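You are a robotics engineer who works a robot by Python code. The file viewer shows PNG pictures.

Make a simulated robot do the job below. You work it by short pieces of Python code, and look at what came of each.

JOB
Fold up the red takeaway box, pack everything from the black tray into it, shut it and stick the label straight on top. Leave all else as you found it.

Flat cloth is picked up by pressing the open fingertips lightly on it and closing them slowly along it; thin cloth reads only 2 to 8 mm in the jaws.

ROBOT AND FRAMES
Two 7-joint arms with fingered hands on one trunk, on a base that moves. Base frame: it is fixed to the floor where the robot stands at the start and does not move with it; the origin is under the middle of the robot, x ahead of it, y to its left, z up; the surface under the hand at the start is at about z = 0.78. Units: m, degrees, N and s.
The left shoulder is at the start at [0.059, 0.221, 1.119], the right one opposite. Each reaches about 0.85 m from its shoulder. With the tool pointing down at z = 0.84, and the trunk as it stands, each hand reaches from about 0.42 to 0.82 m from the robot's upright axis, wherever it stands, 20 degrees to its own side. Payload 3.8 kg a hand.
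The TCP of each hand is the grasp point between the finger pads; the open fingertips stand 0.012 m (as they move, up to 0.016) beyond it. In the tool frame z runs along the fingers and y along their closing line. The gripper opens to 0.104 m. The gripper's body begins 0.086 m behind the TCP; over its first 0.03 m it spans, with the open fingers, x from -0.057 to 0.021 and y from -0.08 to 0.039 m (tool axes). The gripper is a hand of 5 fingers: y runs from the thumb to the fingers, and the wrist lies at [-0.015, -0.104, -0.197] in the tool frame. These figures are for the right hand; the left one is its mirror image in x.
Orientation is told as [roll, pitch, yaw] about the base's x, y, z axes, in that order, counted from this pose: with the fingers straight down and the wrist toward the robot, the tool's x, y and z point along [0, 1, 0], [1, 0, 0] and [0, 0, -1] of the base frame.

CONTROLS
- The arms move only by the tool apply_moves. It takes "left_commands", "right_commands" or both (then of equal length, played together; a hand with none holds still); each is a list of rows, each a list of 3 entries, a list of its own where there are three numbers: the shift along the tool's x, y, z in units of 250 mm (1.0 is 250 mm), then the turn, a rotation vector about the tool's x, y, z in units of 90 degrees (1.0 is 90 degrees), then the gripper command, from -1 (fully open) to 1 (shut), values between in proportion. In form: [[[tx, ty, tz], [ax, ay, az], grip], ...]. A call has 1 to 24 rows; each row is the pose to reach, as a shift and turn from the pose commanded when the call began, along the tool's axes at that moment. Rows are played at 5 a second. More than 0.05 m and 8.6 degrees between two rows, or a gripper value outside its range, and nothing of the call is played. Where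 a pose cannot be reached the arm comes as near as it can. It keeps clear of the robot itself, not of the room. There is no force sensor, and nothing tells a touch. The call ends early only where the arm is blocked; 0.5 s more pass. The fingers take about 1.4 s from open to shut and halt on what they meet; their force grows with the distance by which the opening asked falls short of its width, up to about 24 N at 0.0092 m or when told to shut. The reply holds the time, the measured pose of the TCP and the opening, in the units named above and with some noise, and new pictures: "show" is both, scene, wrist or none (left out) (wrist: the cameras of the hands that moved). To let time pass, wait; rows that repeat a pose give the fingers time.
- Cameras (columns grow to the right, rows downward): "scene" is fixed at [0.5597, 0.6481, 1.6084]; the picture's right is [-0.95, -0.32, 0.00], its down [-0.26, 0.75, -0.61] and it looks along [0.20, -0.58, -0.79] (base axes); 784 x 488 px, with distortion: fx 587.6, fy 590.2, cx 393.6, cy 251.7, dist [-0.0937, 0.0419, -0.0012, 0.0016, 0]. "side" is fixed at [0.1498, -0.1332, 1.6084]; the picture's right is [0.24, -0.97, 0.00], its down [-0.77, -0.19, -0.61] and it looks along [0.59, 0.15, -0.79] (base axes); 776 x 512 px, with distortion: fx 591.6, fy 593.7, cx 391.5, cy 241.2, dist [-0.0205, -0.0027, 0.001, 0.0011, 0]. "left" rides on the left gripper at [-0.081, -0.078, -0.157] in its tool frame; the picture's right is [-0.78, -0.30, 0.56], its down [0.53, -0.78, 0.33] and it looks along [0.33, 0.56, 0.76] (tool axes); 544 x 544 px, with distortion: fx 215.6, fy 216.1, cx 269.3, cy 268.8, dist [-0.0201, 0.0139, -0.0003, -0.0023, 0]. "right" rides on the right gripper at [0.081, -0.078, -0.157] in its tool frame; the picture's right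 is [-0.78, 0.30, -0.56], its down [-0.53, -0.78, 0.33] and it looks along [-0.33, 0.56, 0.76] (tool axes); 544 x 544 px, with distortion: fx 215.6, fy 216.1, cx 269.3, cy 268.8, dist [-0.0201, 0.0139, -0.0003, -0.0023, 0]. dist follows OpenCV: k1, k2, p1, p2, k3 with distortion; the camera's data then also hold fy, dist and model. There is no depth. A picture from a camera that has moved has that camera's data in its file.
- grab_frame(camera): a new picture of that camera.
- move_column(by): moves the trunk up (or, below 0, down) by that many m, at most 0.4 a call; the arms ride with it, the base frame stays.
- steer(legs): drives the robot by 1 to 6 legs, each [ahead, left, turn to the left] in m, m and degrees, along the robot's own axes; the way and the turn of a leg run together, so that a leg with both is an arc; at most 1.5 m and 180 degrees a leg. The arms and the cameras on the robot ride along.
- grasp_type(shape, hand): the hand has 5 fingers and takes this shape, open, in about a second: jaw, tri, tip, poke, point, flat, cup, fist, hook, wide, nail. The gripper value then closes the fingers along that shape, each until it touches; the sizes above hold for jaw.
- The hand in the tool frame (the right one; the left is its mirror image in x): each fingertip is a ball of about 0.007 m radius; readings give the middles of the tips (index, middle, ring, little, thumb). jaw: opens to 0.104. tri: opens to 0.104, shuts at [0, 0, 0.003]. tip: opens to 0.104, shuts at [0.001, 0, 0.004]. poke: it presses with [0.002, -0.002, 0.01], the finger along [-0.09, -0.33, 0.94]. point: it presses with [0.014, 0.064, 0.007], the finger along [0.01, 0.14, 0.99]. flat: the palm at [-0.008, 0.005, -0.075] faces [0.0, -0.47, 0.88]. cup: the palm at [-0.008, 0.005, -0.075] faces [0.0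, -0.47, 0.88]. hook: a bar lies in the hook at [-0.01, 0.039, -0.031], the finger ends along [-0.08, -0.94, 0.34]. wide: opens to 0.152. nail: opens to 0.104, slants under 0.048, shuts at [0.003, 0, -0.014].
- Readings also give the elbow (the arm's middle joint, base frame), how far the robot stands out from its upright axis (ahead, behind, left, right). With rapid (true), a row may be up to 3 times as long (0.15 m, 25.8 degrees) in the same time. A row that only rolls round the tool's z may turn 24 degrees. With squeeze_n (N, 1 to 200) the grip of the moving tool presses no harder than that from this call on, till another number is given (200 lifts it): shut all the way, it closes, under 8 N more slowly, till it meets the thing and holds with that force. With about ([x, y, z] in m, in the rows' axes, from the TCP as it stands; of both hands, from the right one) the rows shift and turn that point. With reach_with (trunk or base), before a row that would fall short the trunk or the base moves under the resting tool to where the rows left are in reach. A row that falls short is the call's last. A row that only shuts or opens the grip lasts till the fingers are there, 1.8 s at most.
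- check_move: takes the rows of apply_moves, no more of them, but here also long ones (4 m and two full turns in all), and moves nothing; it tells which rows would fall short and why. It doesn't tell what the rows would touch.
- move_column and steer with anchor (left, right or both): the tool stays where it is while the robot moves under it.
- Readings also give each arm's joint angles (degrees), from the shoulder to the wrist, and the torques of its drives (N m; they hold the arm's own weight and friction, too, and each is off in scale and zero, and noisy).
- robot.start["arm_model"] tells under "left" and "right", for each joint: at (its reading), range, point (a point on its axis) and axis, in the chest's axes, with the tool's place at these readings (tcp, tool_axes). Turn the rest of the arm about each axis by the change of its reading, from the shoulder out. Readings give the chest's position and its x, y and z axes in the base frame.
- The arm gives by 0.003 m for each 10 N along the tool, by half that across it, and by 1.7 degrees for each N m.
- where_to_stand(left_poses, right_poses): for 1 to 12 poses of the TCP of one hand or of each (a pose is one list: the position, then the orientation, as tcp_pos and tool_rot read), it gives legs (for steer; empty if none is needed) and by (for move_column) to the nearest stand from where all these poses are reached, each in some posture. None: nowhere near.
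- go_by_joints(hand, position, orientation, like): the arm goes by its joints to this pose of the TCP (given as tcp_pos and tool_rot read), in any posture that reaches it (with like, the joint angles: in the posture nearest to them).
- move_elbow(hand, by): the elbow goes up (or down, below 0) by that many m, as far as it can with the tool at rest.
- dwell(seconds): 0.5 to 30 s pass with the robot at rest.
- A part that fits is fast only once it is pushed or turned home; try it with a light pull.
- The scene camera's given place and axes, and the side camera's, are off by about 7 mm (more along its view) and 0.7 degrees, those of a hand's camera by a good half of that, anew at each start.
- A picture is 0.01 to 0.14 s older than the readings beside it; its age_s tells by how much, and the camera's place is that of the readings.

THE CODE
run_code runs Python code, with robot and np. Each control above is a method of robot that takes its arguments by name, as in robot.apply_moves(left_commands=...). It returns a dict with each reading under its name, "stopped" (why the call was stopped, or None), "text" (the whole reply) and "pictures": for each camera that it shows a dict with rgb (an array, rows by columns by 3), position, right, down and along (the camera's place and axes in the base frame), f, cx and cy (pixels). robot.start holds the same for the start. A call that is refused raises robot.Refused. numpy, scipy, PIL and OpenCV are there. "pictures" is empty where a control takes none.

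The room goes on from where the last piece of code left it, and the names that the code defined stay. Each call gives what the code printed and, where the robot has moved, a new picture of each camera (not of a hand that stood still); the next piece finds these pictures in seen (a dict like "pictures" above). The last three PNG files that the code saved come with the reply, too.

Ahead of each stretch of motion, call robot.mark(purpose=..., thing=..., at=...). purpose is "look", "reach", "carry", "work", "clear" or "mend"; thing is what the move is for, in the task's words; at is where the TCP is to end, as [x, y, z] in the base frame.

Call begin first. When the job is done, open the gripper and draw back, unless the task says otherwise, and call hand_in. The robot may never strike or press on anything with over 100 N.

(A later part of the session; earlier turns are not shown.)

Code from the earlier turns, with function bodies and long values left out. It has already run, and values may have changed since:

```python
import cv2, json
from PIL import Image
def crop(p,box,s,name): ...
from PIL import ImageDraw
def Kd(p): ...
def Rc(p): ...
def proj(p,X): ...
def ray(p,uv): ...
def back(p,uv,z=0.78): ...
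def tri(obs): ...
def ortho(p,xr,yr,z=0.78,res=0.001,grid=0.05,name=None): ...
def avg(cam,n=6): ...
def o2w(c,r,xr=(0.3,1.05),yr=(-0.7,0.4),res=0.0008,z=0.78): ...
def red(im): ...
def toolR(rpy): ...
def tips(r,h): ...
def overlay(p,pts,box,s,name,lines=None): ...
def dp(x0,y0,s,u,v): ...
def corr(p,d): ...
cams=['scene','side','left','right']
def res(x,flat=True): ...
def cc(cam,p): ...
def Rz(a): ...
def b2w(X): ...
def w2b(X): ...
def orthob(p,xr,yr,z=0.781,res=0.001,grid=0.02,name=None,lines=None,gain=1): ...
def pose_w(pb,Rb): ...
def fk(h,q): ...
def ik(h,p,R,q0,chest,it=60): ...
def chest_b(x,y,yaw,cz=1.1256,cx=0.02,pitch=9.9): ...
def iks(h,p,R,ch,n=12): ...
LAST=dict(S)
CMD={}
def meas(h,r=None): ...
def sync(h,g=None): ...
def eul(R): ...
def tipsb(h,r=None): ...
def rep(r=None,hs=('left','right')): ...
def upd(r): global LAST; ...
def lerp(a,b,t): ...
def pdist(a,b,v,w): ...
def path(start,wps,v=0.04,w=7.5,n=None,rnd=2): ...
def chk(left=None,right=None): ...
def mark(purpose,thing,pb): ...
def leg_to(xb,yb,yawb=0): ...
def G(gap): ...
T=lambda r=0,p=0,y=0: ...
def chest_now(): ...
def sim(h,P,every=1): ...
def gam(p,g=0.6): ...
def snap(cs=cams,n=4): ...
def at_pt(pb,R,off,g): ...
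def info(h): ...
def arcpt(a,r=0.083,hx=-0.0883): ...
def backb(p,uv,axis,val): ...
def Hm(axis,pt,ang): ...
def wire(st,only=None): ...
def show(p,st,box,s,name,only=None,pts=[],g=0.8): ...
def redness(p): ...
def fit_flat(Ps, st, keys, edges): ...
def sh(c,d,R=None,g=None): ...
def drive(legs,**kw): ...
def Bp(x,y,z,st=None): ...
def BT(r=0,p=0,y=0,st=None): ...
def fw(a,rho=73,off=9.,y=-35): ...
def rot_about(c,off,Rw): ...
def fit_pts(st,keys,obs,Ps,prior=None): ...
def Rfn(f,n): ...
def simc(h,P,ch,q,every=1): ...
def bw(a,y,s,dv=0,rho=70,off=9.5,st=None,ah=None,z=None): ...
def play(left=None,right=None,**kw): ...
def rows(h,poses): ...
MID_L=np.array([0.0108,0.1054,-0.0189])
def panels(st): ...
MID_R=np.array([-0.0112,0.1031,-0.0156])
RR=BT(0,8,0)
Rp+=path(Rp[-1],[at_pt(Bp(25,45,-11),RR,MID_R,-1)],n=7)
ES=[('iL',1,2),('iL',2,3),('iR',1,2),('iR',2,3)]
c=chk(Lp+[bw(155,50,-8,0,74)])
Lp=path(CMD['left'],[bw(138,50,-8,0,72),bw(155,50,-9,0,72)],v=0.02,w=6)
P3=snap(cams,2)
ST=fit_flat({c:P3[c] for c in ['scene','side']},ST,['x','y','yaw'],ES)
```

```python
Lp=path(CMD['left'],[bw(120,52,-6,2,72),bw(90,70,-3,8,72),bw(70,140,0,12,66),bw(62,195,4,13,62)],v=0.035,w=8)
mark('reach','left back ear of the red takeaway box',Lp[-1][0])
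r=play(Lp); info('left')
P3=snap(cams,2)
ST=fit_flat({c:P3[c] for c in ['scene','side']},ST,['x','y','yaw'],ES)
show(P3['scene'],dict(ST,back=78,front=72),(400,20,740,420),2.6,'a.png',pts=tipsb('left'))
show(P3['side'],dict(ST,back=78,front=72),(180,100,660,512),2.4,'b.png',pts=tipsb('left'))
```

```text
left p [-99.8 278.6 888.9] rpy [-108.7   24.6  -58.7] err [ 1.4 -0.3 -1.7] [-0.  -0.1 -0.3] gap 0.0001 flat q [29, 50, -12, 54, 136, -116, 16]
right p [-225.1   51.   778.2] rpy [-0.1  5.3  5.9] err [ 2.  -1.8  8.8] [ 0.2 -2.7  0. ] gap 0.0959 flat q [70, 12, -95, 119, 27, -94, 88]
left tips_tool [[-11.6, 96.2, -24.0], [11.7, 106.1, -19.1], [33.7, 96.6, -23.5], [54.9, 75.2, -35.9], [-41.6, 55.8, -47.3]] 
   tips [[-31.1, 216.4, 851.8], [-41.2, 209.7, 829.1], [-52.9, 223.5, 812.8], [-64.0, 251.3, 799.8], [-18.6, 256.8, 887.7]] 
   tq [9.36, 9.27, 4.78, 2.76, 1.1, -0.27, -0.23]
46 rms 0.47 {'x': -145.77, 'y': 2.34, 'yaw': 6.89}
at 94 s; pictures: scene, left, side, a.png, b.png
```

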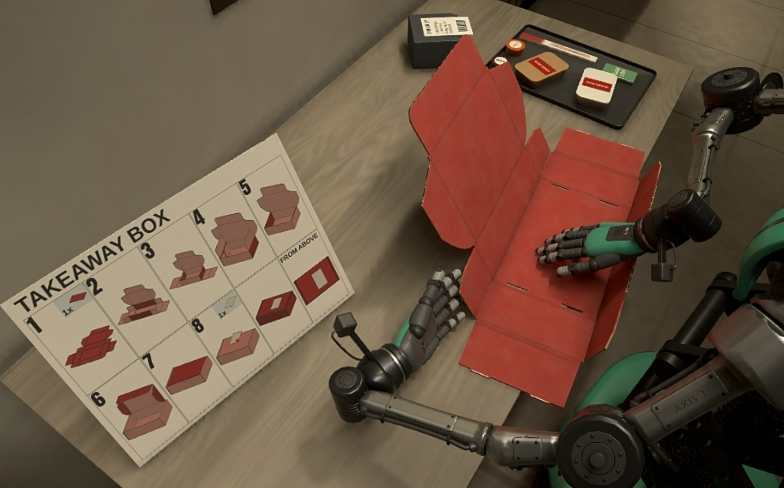

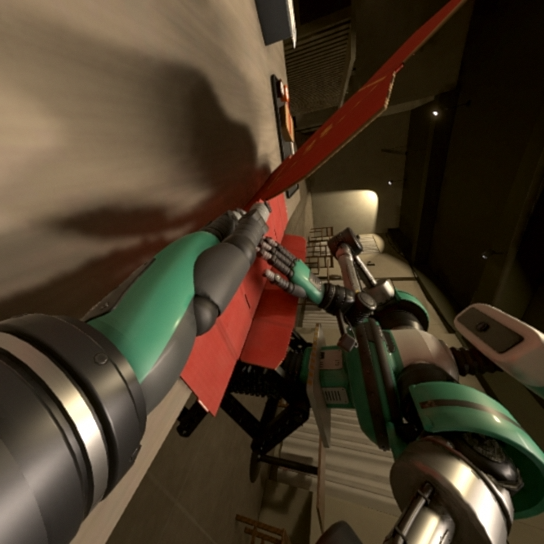

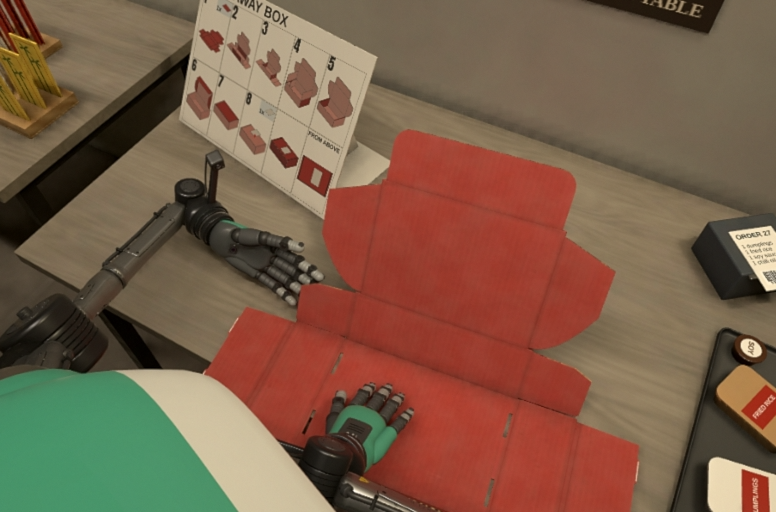

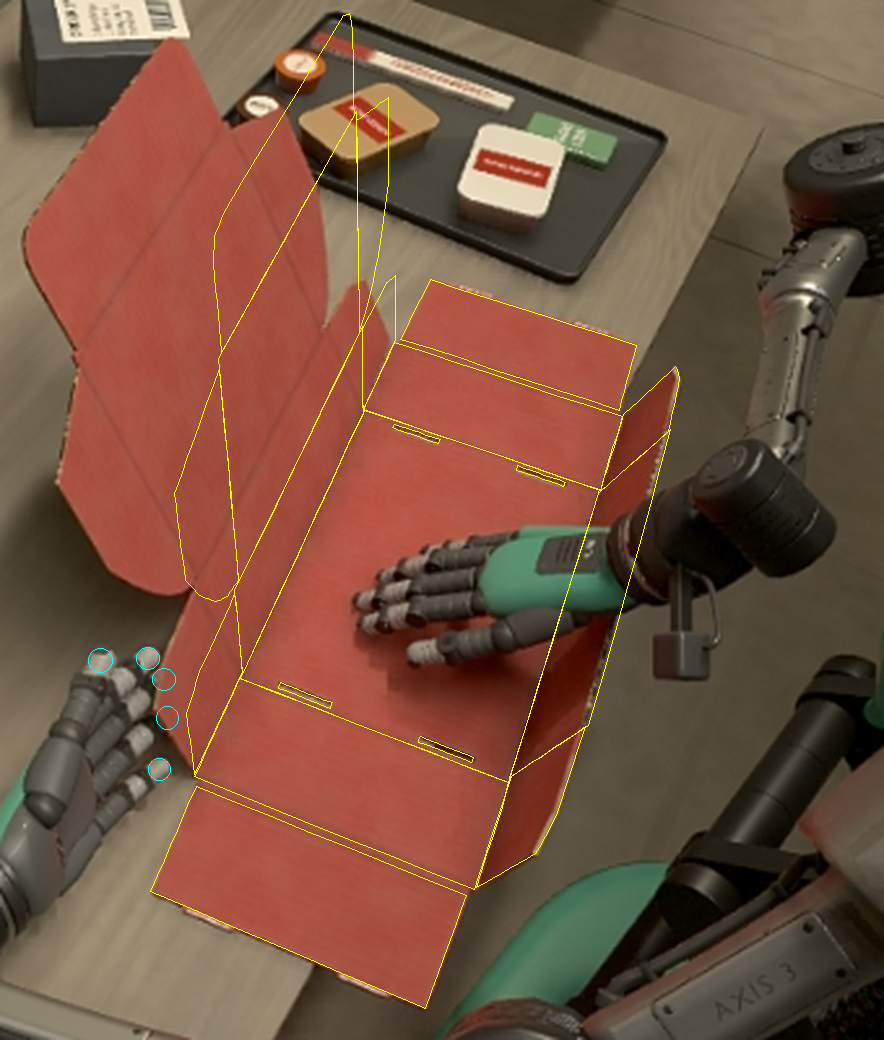

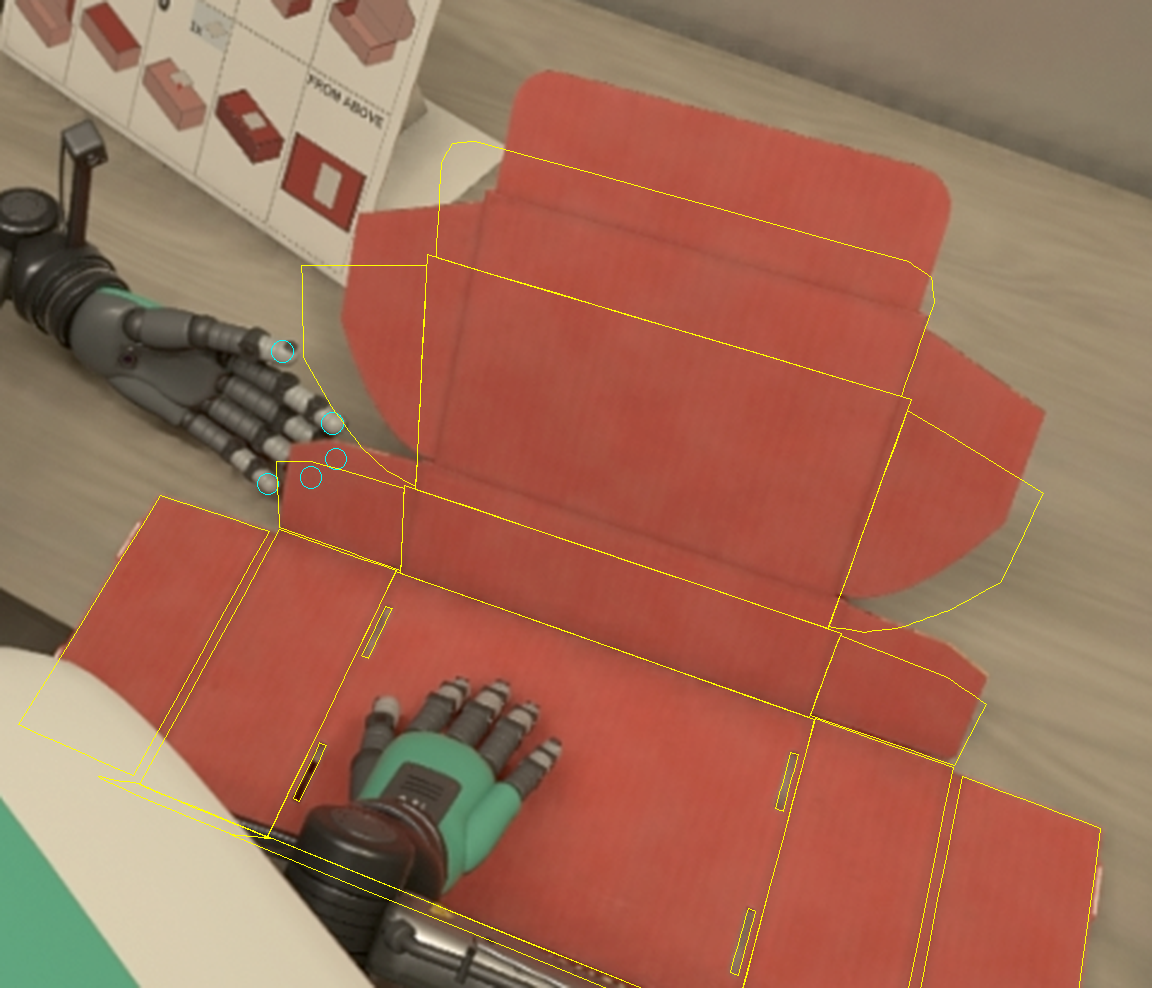

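```python
from scipy.ndimage import map_coordinates as mc
def edge_score(Ps,st,edges,GR=None):
    pn=panels(st); s=0
    for c,p in Ps.items():
        gx,gy=GR[c]
        for n,i0,i1 in edges:
            X=np.linspace(pn[n][i0],pn[n][i1],14)[1:-1]; u=proj(p,b2w(X)); t=u[-1]-u[0]; L=np.linalg.norm(t)
            if L<1e-6 or u.min()<0: continue
            nr=np.array([t[1],-t[0]])/L
            v=np.sqrt(sum((mc(gx[...,k],[u[:,1],u[:,0]],order=1)*nr[0]+mc(gy[...,k],[u[:,1],u[:,0]],order=1)*nr[1])**2 for k in range(3)))
            s+=np.sqrt(v).mean()*min(L,60)
    return s
def grads(Ps,sg=1.0):
    out={}
    for c,p in Ps.items():
        im=cv2.GaussianBlur(p['rgb'].astype(np.float32),(0,0),sg); out[c]=(cv2.Sobel(im,cv2.CV_32F,1,0),cv2.Sobel(im,cv2.CV_32F,0,1))
    return out
def scan(Ps,st,key,vals,edges,GR=None):
    GR=GR or grads(Ps); sc=np.array([edge_score(Ps,dict(st,**{key:v}),edges,GR) for v in vals]); b=float(vals[sc.argmax()])
    print(key,b,'contrast',round(sc.max()/np.median(sc),2)); st[key]=b; return b
def outl(n): k=len(panels({})[n]); return [(n,i,i+1) for i in range(k-1)]
Q={c:P3[c] for c in ['scene','side']}; GR=grads(Q)
scan(Q,ST,'back',np.arange(40,95,.5),outl('eBR')[1:]+outl('dR')[:2]+outl('dL')[:2],GR)
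scan(Q,ST,'lid',np.arange(-20,20,.5),outl('dR')+outl('dL')+outl('tuck'),GR)
scan(Q,ST,'eBL',np.arange(-20,30,1),outl('eBL')[1:],GR)
scan(Q,ST,'front',np.arange(55,95,.5),[('front',1,2)]+outl('eFL')[1:]+outl('eFR')[1:],GR)
show(P3['scene'],ST,(400,20,740,420),2.6,'a.png',pts=tipsb('left'))
```

```text
back 58.0 contrast 2.15
lid 0.5 contrast 2.2
eBL 0.0 contrast 1.74
front 71.5 contrast 1.63
at 94 s; pictures: a.png
```

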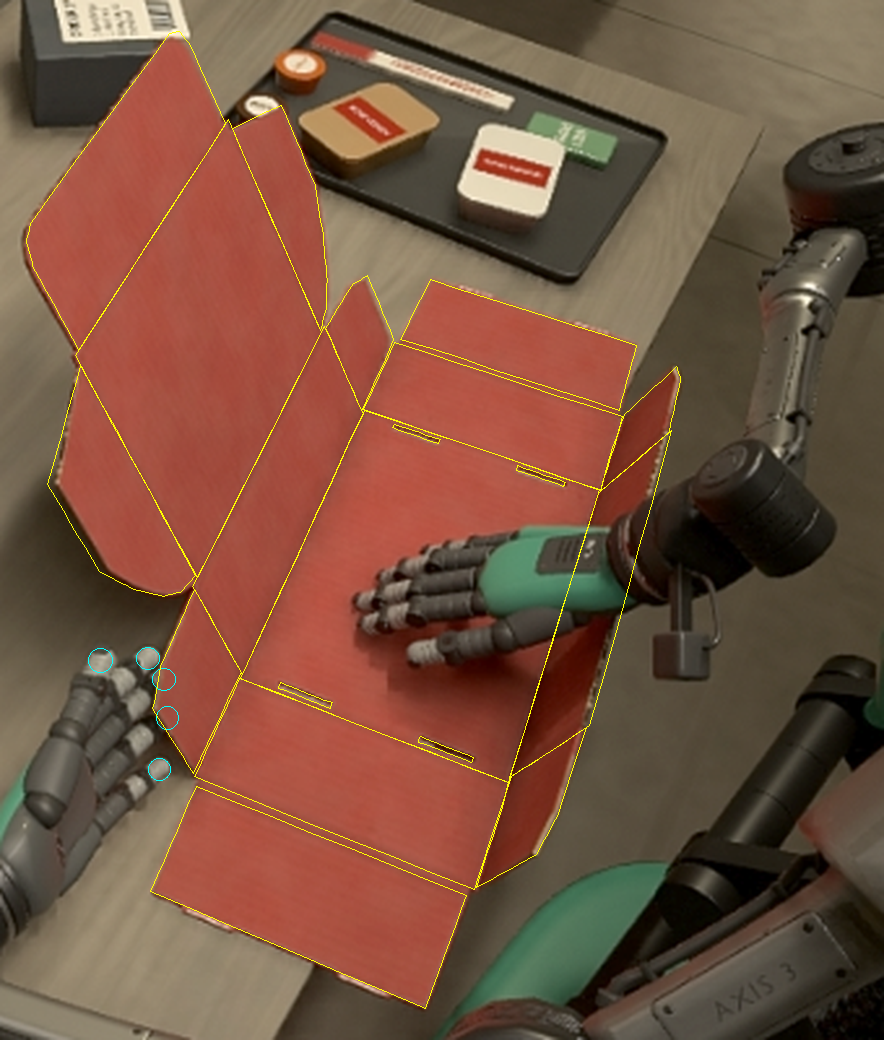

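```python
def flatpose(h,pb,ah,s=0,dv=0,st=None):
    st=st or ST; sg=1 if h=='left' else -1
    th=np.radians(ah); n=np.array([-np.sin(th),0,np.cos(th)]); u=np.array([np.cos(th),0,np.sin(th)]); s=np.radians(s); dv=np.radians(dv)
    f=np.cos(s)*(np.cos(dv)*np.array([0,-sg,0])-np.sin(dv)*u)-np.sin(s)*n
    return at_pt(Bp(*pb,st=st),Rz(st['yaw'])@Rfn(f,n),MID_L if sg>0 else MID_R,-1)
def earpt(sg,fb,th,e,rho,r=58,off=9.):
    # sg: +1 left, -1 right; fb: +1 back wall, -1 front wall
    t=np.radians(th); e=np.radians(e); nu=r*np.sin(e)-off*np.cos(e); y=134.5+r*np.cos(e)+off*np.sin(e)
    return np.array([fb*(91+rho*np.cos(t)-nu*np.sin(t)),sg*y,rho*np.sin(t)+nu*np.cos(t)])
RR=BT(0,10,0)
mark('reach','base of the red takeaway box',at_pt(Bp(25,-25,-11),RR,MID_R,-1)[0])
Rp=path(CMD['right'],[sh(CMD['right'],[0,0,0.032]),at_pt(Bp(25,-25,22),RR,MID_R,-1),at_pt(Bp(25,-25,-11),RR,MID_R,-1)],n=8)
sync('left')
Lp=[flatpose('left',earpt(1,1,60,e,rho),60+e*.08,6,13) for e,rho in ((12,60),(27,56),(42,52),(57,49),(72,46),(87,44),(102,43),(116,42),(129,42),(140,42))]
c=chk(Lp,None)
if 'short' not in c['text']:
    r=play(right=Rp)
    mark('work','left back ear of the red takeaway box',Lp[-1][0])
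    r=play(Lp); info('left')
    P3=snap(cams,2); Q={c:P3[c] for c in ['scene','side']}; GR=grads(Q)
    scan(Q,ST,'back',np.arange(30,95,.5),outl('eBR')[1:]+outl('dR')+outl('tuck'),GR)
    show(P3['scene'],dict(ST,eBL=135),(400,120,740,420),3,'a.png',pts=tipsb('left'))
```

```text
every row is in reach
left fingertips at the last pose, as now bent (base frame): [[0.553, 0.006, 0.865], [0.546, 0.001, 0.841], [0.541, 0.017, 0.823], [0.538, 0.047, 0.809], [0.568, 0.042, 0.903]]
left p [-99.9 278.7 888.8] rpy [-108.7   24.6  -58.7] err [-0.   0.1 -0.1] [0. 0. 0.] gap 0.0001 flat q [29, 50, -12, 54, 136, -116, 16]
right p [-224.4  -21.6  781.2] rpy [-0.3  8.7  7. ] err [-1.7 -0.7  8.2] [-0.1 -1.3  0.2] gap 0.0959 flat q [70, 27, -92, 128, 31, -90, 81]
left p [-156.   167.2  892.7] rpy [-99.   20.9 -53.1] err [-2.  -3.7  2.4] [ 0.1 -0.1 -0.2] gap 0.0001 flat q [5, 53, -4, 92, 137, -90, 16]
right p [-221.9  -20.5  782.2] rpy [-0.3  7.9  7.1] err [0.9 0.3 9.2] [-0.  -2.1  0.3] gap 0.0959 flat q [70, 27, -92, 128, 30, -90, 81]
left tips_tool [[-11.6, 96.2, -24.0], [10.1, 105.8, -18.6], [33.7, 96.6, -23.5], [54.9, 75.2, -35.9], [-41.6, 55.8, -47.3]] 
   tips [[-80.0, 108.4, 865.6], [-86.0, 101.9, 842.9], [-95.4, 116.3, 823.7], [-105.2, 144.2, 810.0], [-74.9, 147.8, 904.3]] 
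   tq [5.91, 8.72, 5.61, 3.32, 1.12, 0.01, -0.16]
back 49.5 contrast 2.6
at 98 s; pictures: scene, right, left, side, a.png
```

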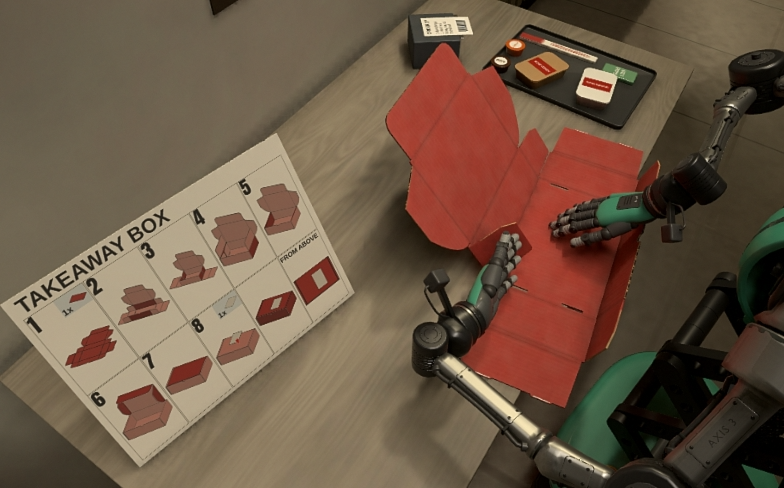

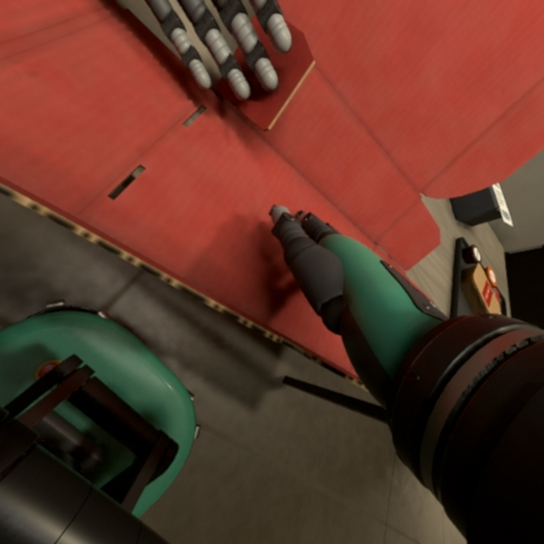

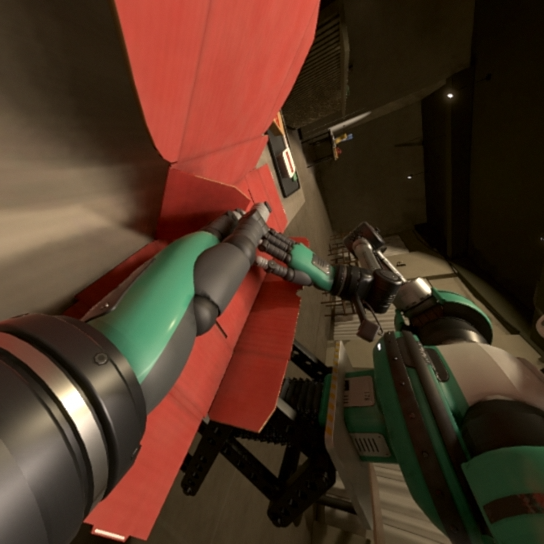

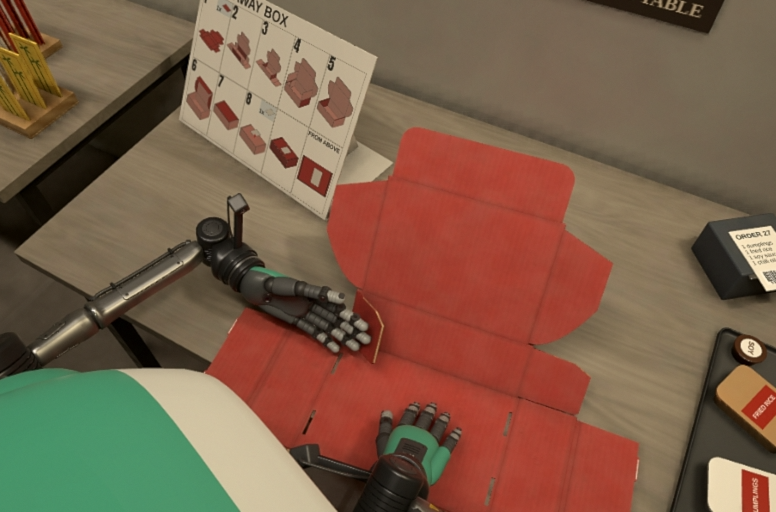

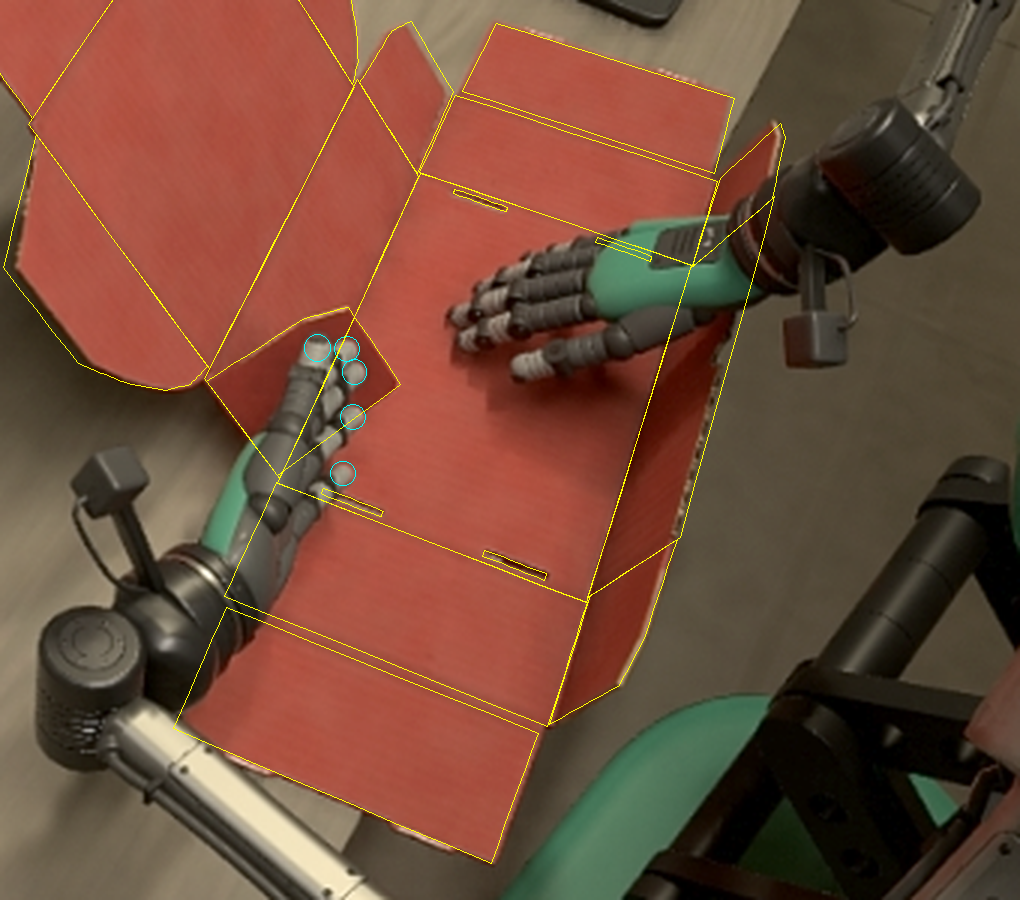

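```python
sync('left')
Lp=path(CMD['left'],[flatpose('left',earpt(1,1,58,95,44),70,6,13),flatpose('left',earpt(1,1,58,55,46),78,6,13),flatpose('left',[10,250,62],88,6,13),flatpose('left',[-125,255,58],104,4,12),flatpose('left',earpt(1,-1,76,0,55,off=17),104,0,12)],v=0.035)
Lq=[flatpose('left',earpt(1,-1,78,e,rho,off=off),102,0,12) for e,rho,off in ((12,55,13),(27,54,11),(42,52,10),(57,50,9),(72,49,9),(87,48,9),(102,47,9),(116,47,9),(129,47,9),(140,47,9))]
c=chk(Lp+Lq)
if 'short' not in c['text']:
    mark('reach','left front ear of the red takeaway box',Lp[-1][0])
    r=play(Lp)
    P3=snap(['scene','side'],2); Q=P3; GR=grads(Q)
    scan(Q,ST,'back',np.arange(30,95,.5),outl('eBR')[1:]+outl('dR')+outl('tuck'),GR)
    scan(Q,ST,'eBL',np.arange(20,120,1),outl('eBL'),GR)
    scan(Q,ST,'front',np.arange(55,95,.5),[('front',1,2)]+outl('eFL')[1:]+outl('eFR')[1:],GR)
    show(P3['scene'],ST,(400,120,740,420),3,'a.png',pts=tipsb('left'))
```

```text
every row is in reach
left fingertips at the last pose, as now bent (base frame): [[0.414, 0.028, 0.86], [0.419, 0.021, 0.837], [0.425, 0.035, 0.817], [0.432, 0.064, 0.801], [0.413, 0.067, 0.898]]
left p [-372.5  251.4  842.7] rpy [-71.9   3.8 -52.8] err [-3.6  1.5  0.7] [ 0.1 -0.   0.2] gap 0.0001 flat q [-47, 33, 40, 118, 121, -103, -23]
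right p [-221.8  -21.4  780.9] rpy [-0.2  7.8  6.8] err [ 1.  -0.5  7.9] [ 0.1 -2.2 -0.1] gap 0.0959 flat q [70, 27, -92, 128, 30, -90, 81]
back 47.5 contrast 2.64
eBL 66.0 contrast 2.85
front 76.0 contrast 1.47
at 101 s; pictures: scene, left, side, a.png
```

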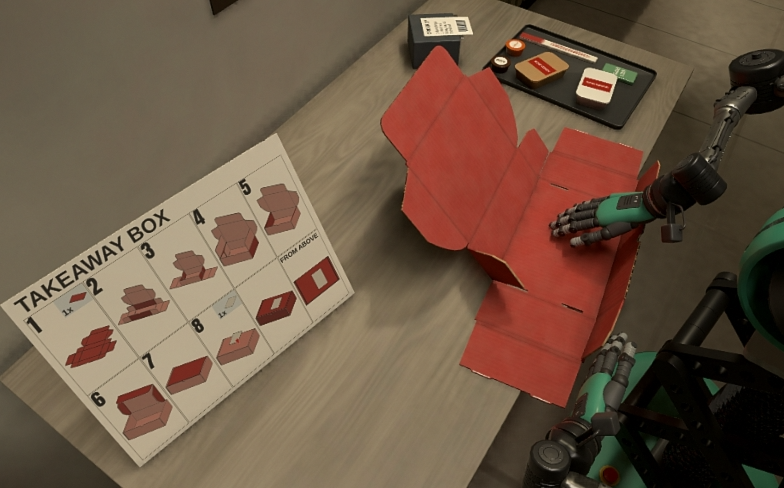

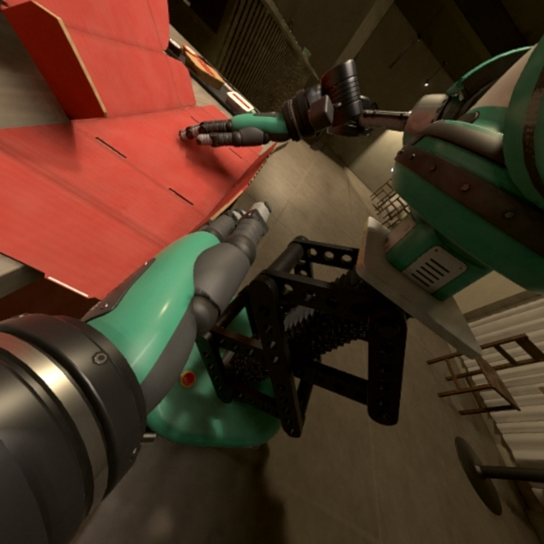

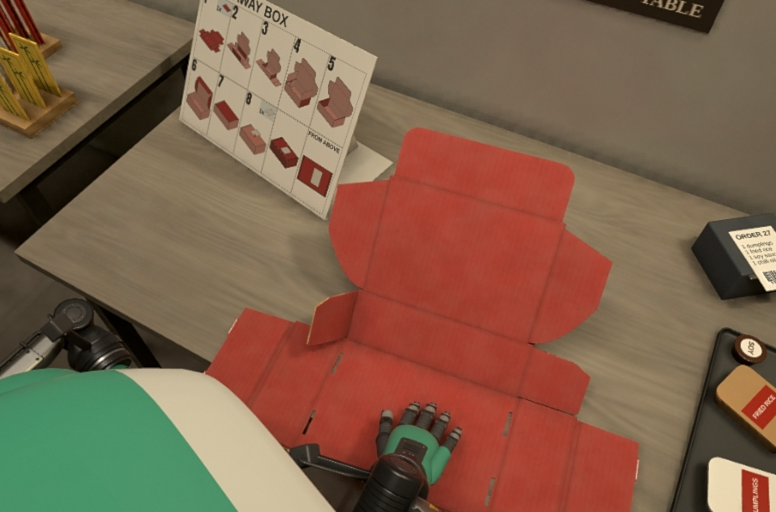

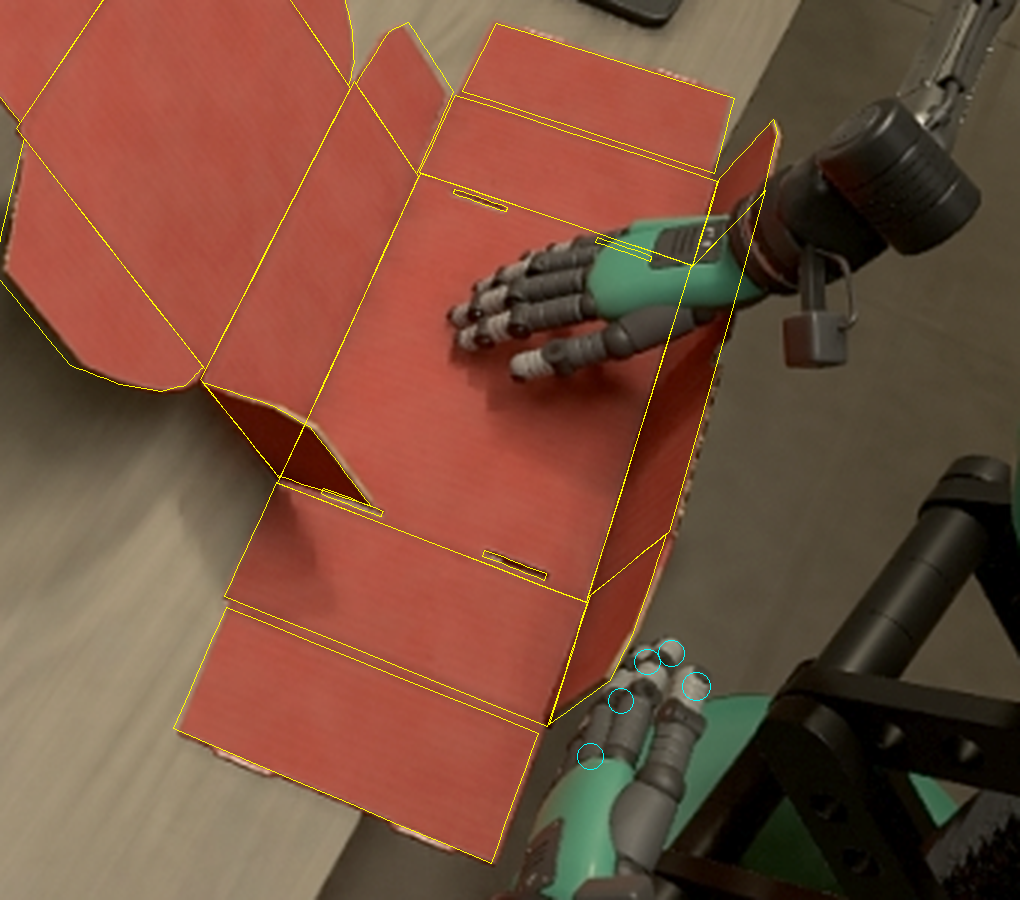

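```python
sync('left')
mark('work','left front ear of the red takeaway box',Lq[-1][0])
r=play(Lq); info('left')
P3=snap(cams,2); Q={c:P3[c] for c in ['scene','side']}; GR=grads(Q)
ST=fit_flat(Q,ST,['x','y','yaw'],ES)
scan(Q,ST,'front',np.arange(45,95,.5),[('front',1,2)]+outl('eFR')[1:],GR)
scan(Q,ST,'eFL',np.arange(100,160,1),outl('eFL'),GR)
show(P3['scene'],ST,(400,120,740,420),3,'a.png',pts=tipsb('left'))
```

```text
left p [-292.6  160.9  850. ] rpy [-73.7   4.5 -52.9] err [ 1.5 -0.8 -0.4] [-0.1 -0.2  0.3] gap 0.0001 flat q [-28, 43, 20, 119, 120, -87, -10]
right p [-222.2  -21.3  781.4] rpy [-0.2  7.7  6.8] err [ 0.5 -0.5  8.4] [ 0.1 -2.3 -0.1] gap 0.0959 flat q [70, 27, -92, 128, 30, -90, 81]
left tips_tool [[-11.6, 96.2, -24.0], [9.9, 106.9, -21.2], [33.7, 96.6, -23.5], [54.9, 75.2, -35.9], [-41.6, 55.8, -47.3]] 
   tips [[-218.1, 95.2, 860.3], [-210.0, 90.0, 838.1], [-210.2, 105.0, 816.8], [-209.6, 133.8, 801.6], [-229.6, 133.5, 898.7]] 
   tq [0.3, 5.02, 4.57, 4.72, 1.11, -0.15, -0.17]
45 rms 0.81 {'x': -144.85, 'y': 1.45, 'yaw': 7.36}
front 79.0 contrast 1.84
eFL 137.0 contrast 1.91
at 104 s; pictures: scene, left, side, a.png
```

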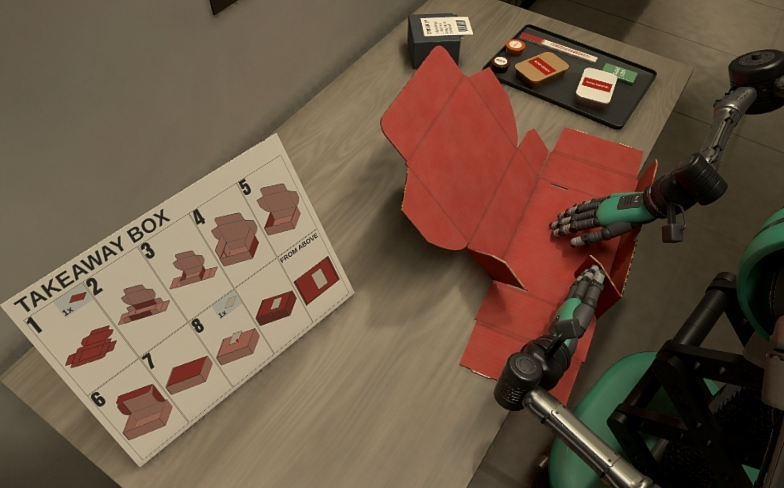

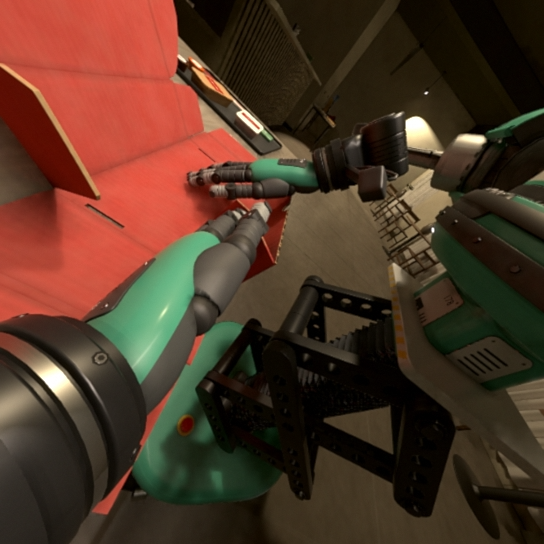

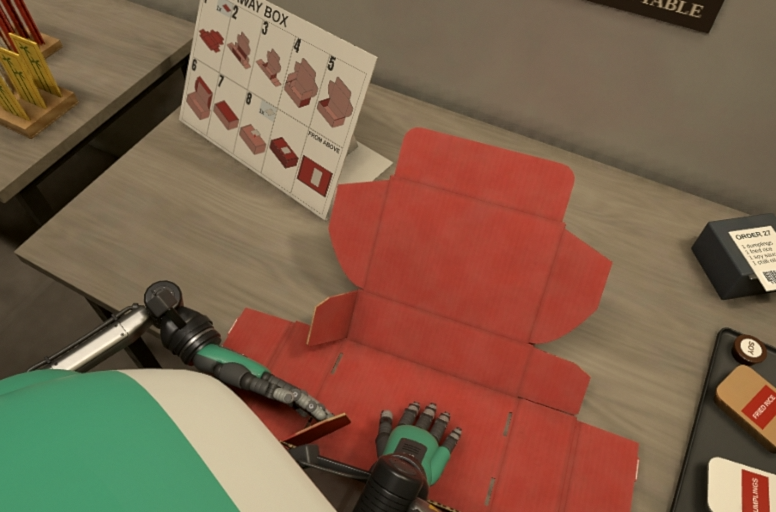

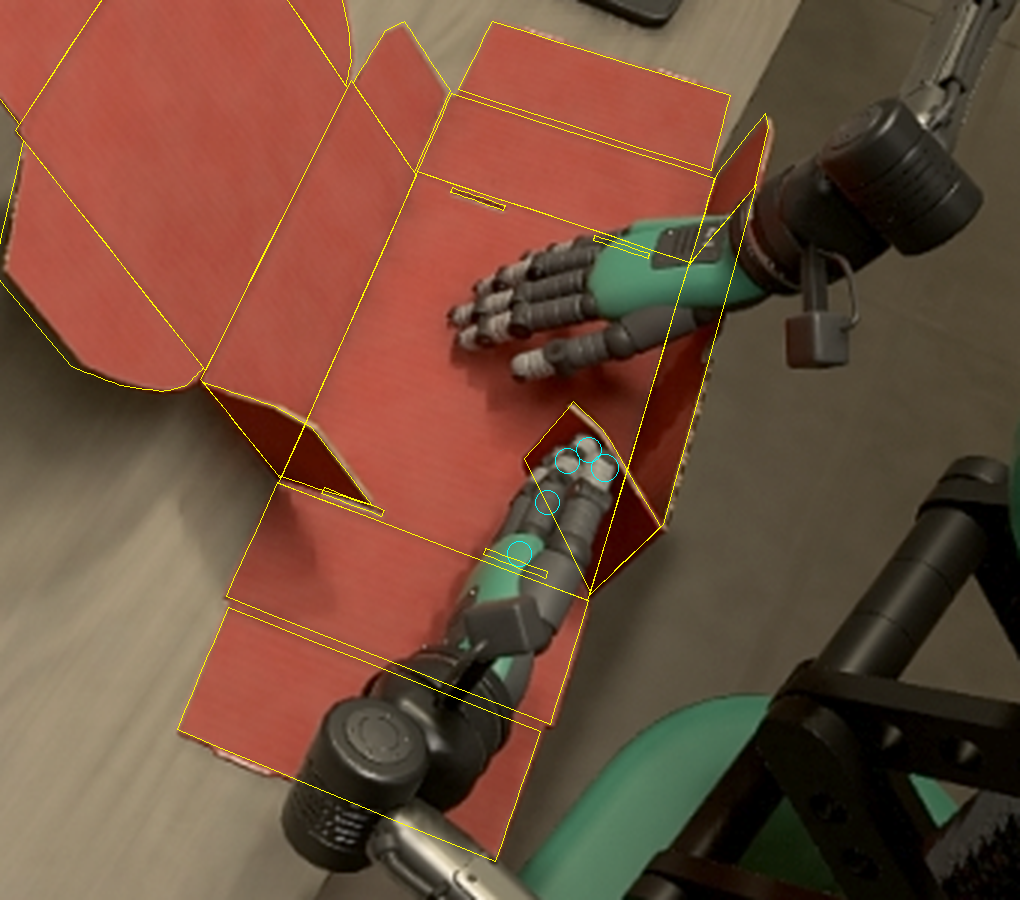

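```python
import inspect
Q0=snap(['scene','side','left','right'],3)
show(Q0['scene'],ST,(100,60,784,488),2,'a.png')
show(Q0['side'],ST,(0,0,776,512),1.6,'b.png')
Image.fromarray(np.hstack([gam(Q0['left'],0.8)['rgb'],gam(Q0['right'],0.8)['rgb']])).resize((1632,816)).save('c.png')
info('left'); info('right'); print(LAST['text'])
```

```text
left tips_tool [[-11.6, 96.2, -24.0], [9.9, 106.9, -21.2], [33.7, 96.6, -23.5], [54.9, 75.2, -35.9], [-41.6, 55.8, -47.3]] 
   tips [[-218.1, 95.2, 860.3], [-210.0, 90.0, 838.1], [-210.2, 105.0, 816.8], [-209.6, 133.8, 801.6], [-229.6, 133.5, 898.7]] 
   tq [0.3, 5.02, 4.57, 4.72, 1.11, -0.15, -0.17]
right tips_tool [[10.8, 95.5, -23.7], [-11.0, 106.0, -18.2], [-32.2, 96.6, -23.8], [-55.0, 75.7, -35.9], [40.3, 56.5, -46.4]] 
   tips [[-126.4, 1.1, 792.1], [-114.2, -19.5, 785.3], [-120.2, -41.5, 792.2], [-136.5, -66.4, 807.0], [-165.3, 26.2, 819.7]] 
   tq [5.9, -0.1, 2.27, 1.47, 1.02, -0.26, 0.02]
time: 103.9
left_tcp_pos: [0.3607, 0.1069, 0.85]
left_tool_rot: [-73.7, 4.5, -67.4]
left_finger_gap: 0.0001
left_shape: flat
left_fingertips: [[-0.0116, 0.0962, -0.024], [0.0099, 0.1069, -0.0212], [0.0337, 0.0966, -0.0235], [0.0549, 0.0752, -0.0359], [-0.0416, 0.0558, -0.0473]]
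left_joint angles: [-28.4, 43.0, 20.5, 118.9, 120.4, -87.4, -9.5]
left_joint torques: [0.3, 5.02, 4.57, 4.72, 1.11, -0.15, -0.17]
left_elbow: [0.2154, 0.4257, 0.9409]
right_tcp_pos: [0.3832, -0.0871, 0.7814]
right_tool_rot: [-0.2, 7.7, -7.7]
right_finger_gap: 0.0959
right_shape: flat
right_fingertips: [[0.0108, 0.0955, -0.0237], [-0.011, 0.106, -0.0182], [-0.0322, 0.0966, -0.0238], [-0.055, 0.0757, -0.0359], [0.0403, 0.0565, -0.0464]]
right_joint angles: [69.8, 26.8, -91.8, 128.0, 30.3, -90.2, 80.9]
right_joint torques: [5.9, -0.1, 2.27, 1.47, 1.02, -0.26, 0.02]
right_elbow: [0.1935, -0.4017, 0.9833]
left joints allow a turn about the tool's z of: [100.0, -190.0]
trunk travel left (down, up): [-0.201, 0.255]
robot x, y, heading: [0.0697, 0.0212, -25.8]
stands out: [0.447, 0.38, 0.497, 0.383]
chest position: [0.0873, 0.0137, 1.1267]
chest axes: [[0.8873, -0.4287, -0.1701], [0.435, 0.9004, -0.0001], [0.1532, -0.0739, 0.9854]]
at 104 s; pictures: a.png, b.png, c.png
```

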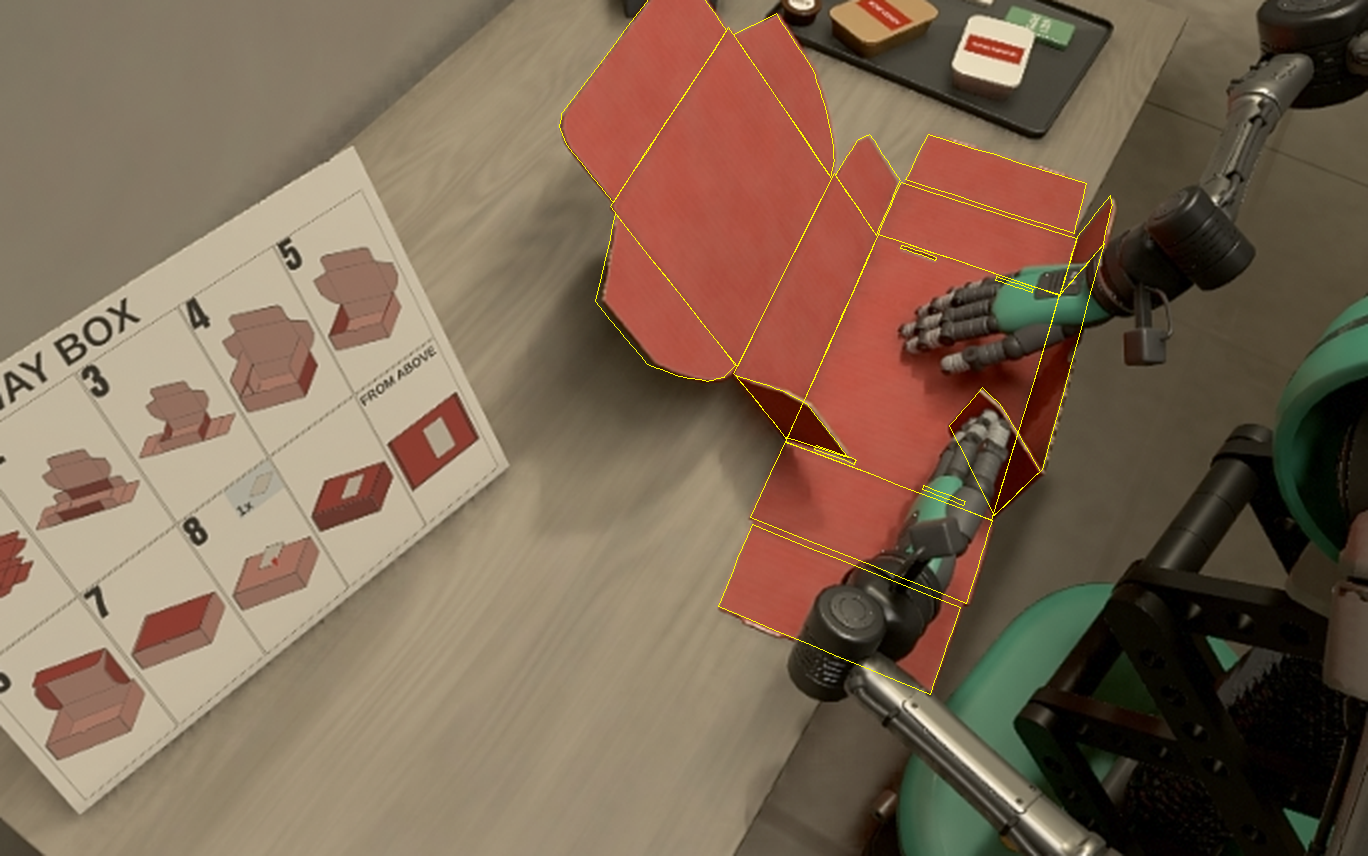

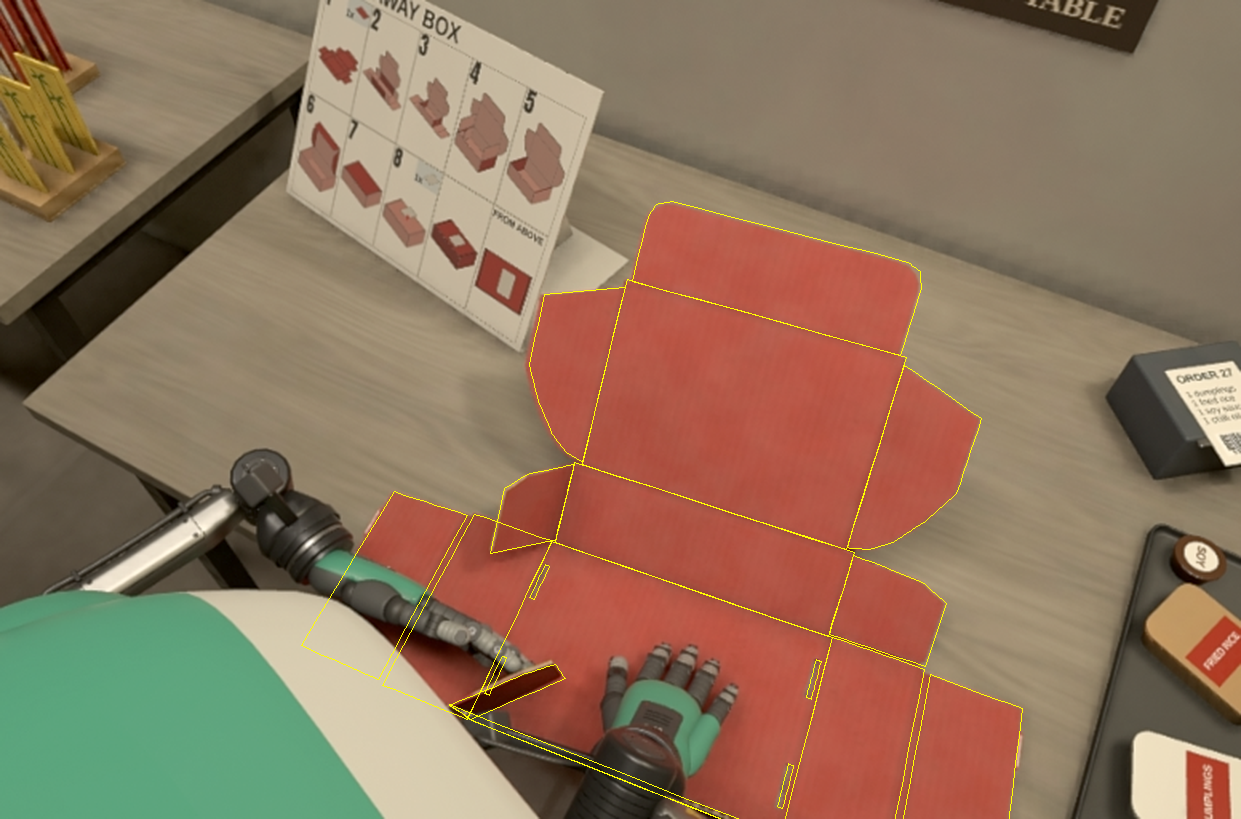

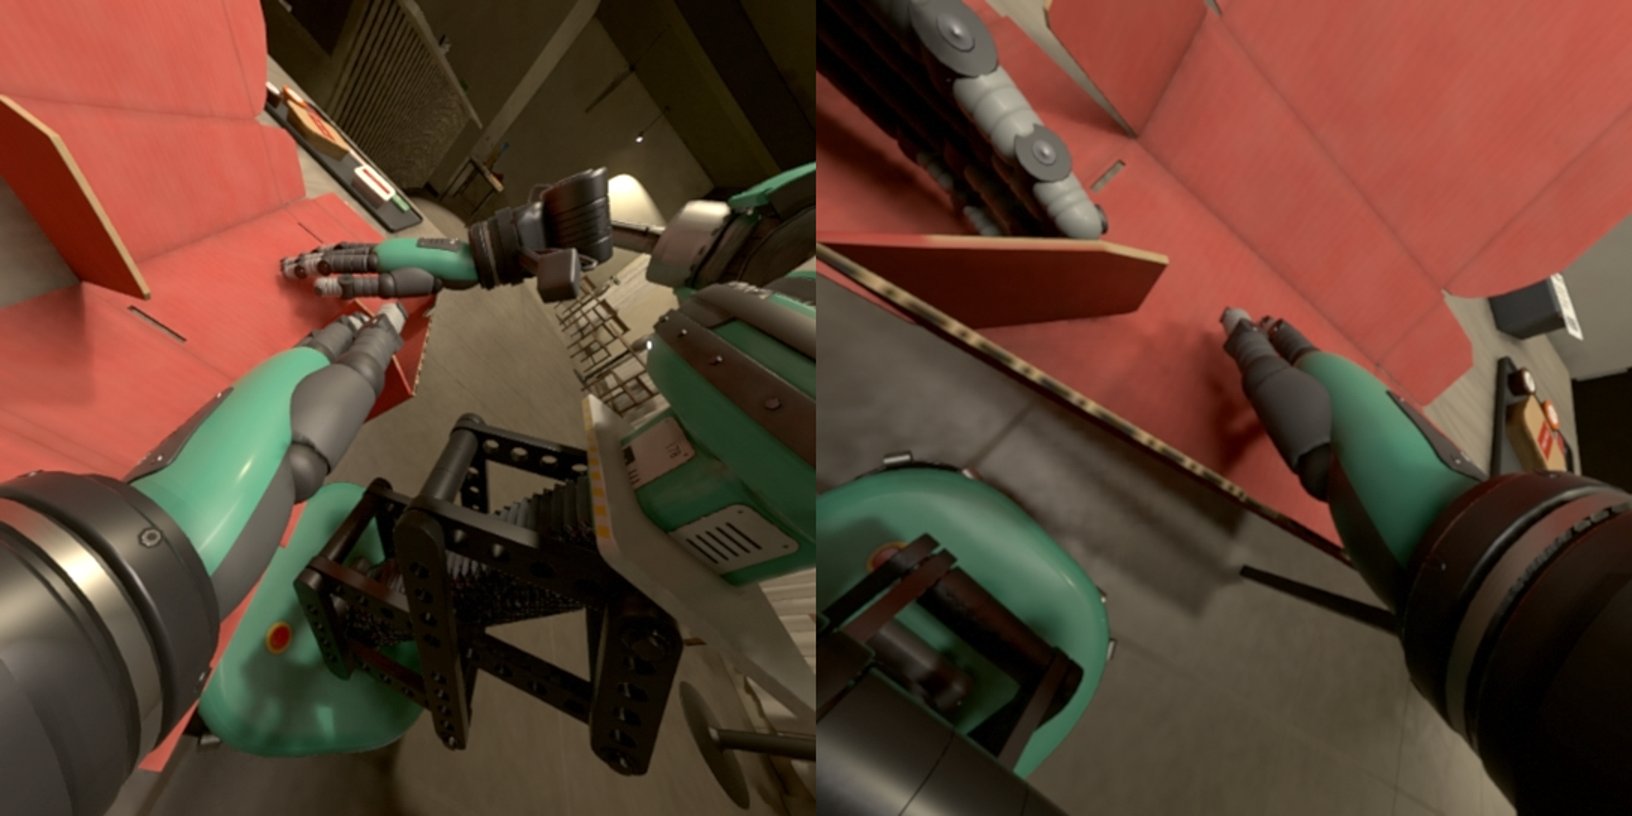

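```python
MCP=np.array([[8,27,-72],[-10,29,-70],[-27,26,-73],[-43,20,-78]],float)
FLAT=np.array([[10.8,95.5,-23.7],[-11,106,-18.2],[-32.2,96.6,-23.8],[-55,75.7,-35.9],[40.3,56.5,-46.4]])
JO=np.array([[6,59,3],[-11,59,4],[-28,60,0],[-43,57,-19],[0,-60,2]],float); JS=np.array([[6,7,4],[-11,7,4],[-27,8,0],[-42,10,-12],[0,-8,3]],float)
def hsph(h,shape='flat',g=-1,tp=None):
    S=[];N=[]
    def cap(n,a,b,r0,r1,k):
        for t in np.linspace(0,1,k): S.append(np.r_[np.array(a)*(1-t)+np.array(b)*t,r0*(1-t)+r1*t]); N.append(n)
    if tp is None: tp=FLAT if shape=='flat' else JO+(JS-JO)*(g+1)/2
    for i,n in enumerate(['index','middle','ring','little']):
        d=tp[i]-MCP[i]; L=np.linalg.norm(d); Lf=[88,93,88,76][i]; b=np.sqrt(max(Lf**2-L**2,0))/2
        o=np.array([0,d[2],-d[1]])/np.hypot(d[1],d[2]); mid=MCP[i]+d/2+o*b*0.9
        cap(n,MCP[i],mid,11,9,6); cap(n,mid,tp[i],9,7,8)
    for x in (8,-10,-27,-43):
        cap('palm',[x,18,-84],[-15+(x+17)*.62,-38,-122],15,19,6)
    if shape=='flat': cap('thumb',[6,-30,-108],[27,8,-74],17,13,5); cap('thumb',[27,8,-74],tp[4],12,8,7)
    else:
        m=np.array([2,-48+0.25*(tp[4][1]+60),-62]); cap('thumb',[0,-34,-104],m,18,13,5); cap('thumb',m,tp[4],12,7.5,8)
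    cap('wrist',[-15,-58,-146],[-15,-104,-197],32,45,4); cap('cam',[78,-80,-163],[50,-82,-170],20,10,2)
    S=np.array(S)/1000
    if h=='left': S[:,0]*=-1
    return S,N
def hworld(h,pose,shape='flat',tp=None):
    S,N=hsph(h,shape,pose[2],tp); return S[:,:3]@pose[1].T+pose[0],S[:,3],N
def showh(p,hs,box,s,name,st=None,g=0.8):
    im=show(p,st,box,s,name,g=g) if st else crop(gam(p,g),box,s,name); d=ImageDraw.Draw(im)
    for C,r,N in hs:
        for X,rr in zip(b2w(C),r):
            u=(proj(p,X)+.5-box[:2])*s; rad=rr*p['f']/abs((X-p['position'])@p['along'])*s
            d.ellipse([u[0]-rad,u[1]-rad,u[0]+rad,u[1]+rad],outline=(0,255,255))
    im.save(name)
hs=[hworld(h,meas(h)+(-1,)) for h in ('left','right')]
showh(Q0['scene'],hs,(520,140,784,470),3.6,'a.png')
showh(Q0['side'],hs,(120,260,520,512),3.4,'b.png')
showh(Q0['left'],hs[1:],(170,90,440,240),5,'c.png')
```

```text
at 104 s; pictures: a.png, b.png, c.png
```

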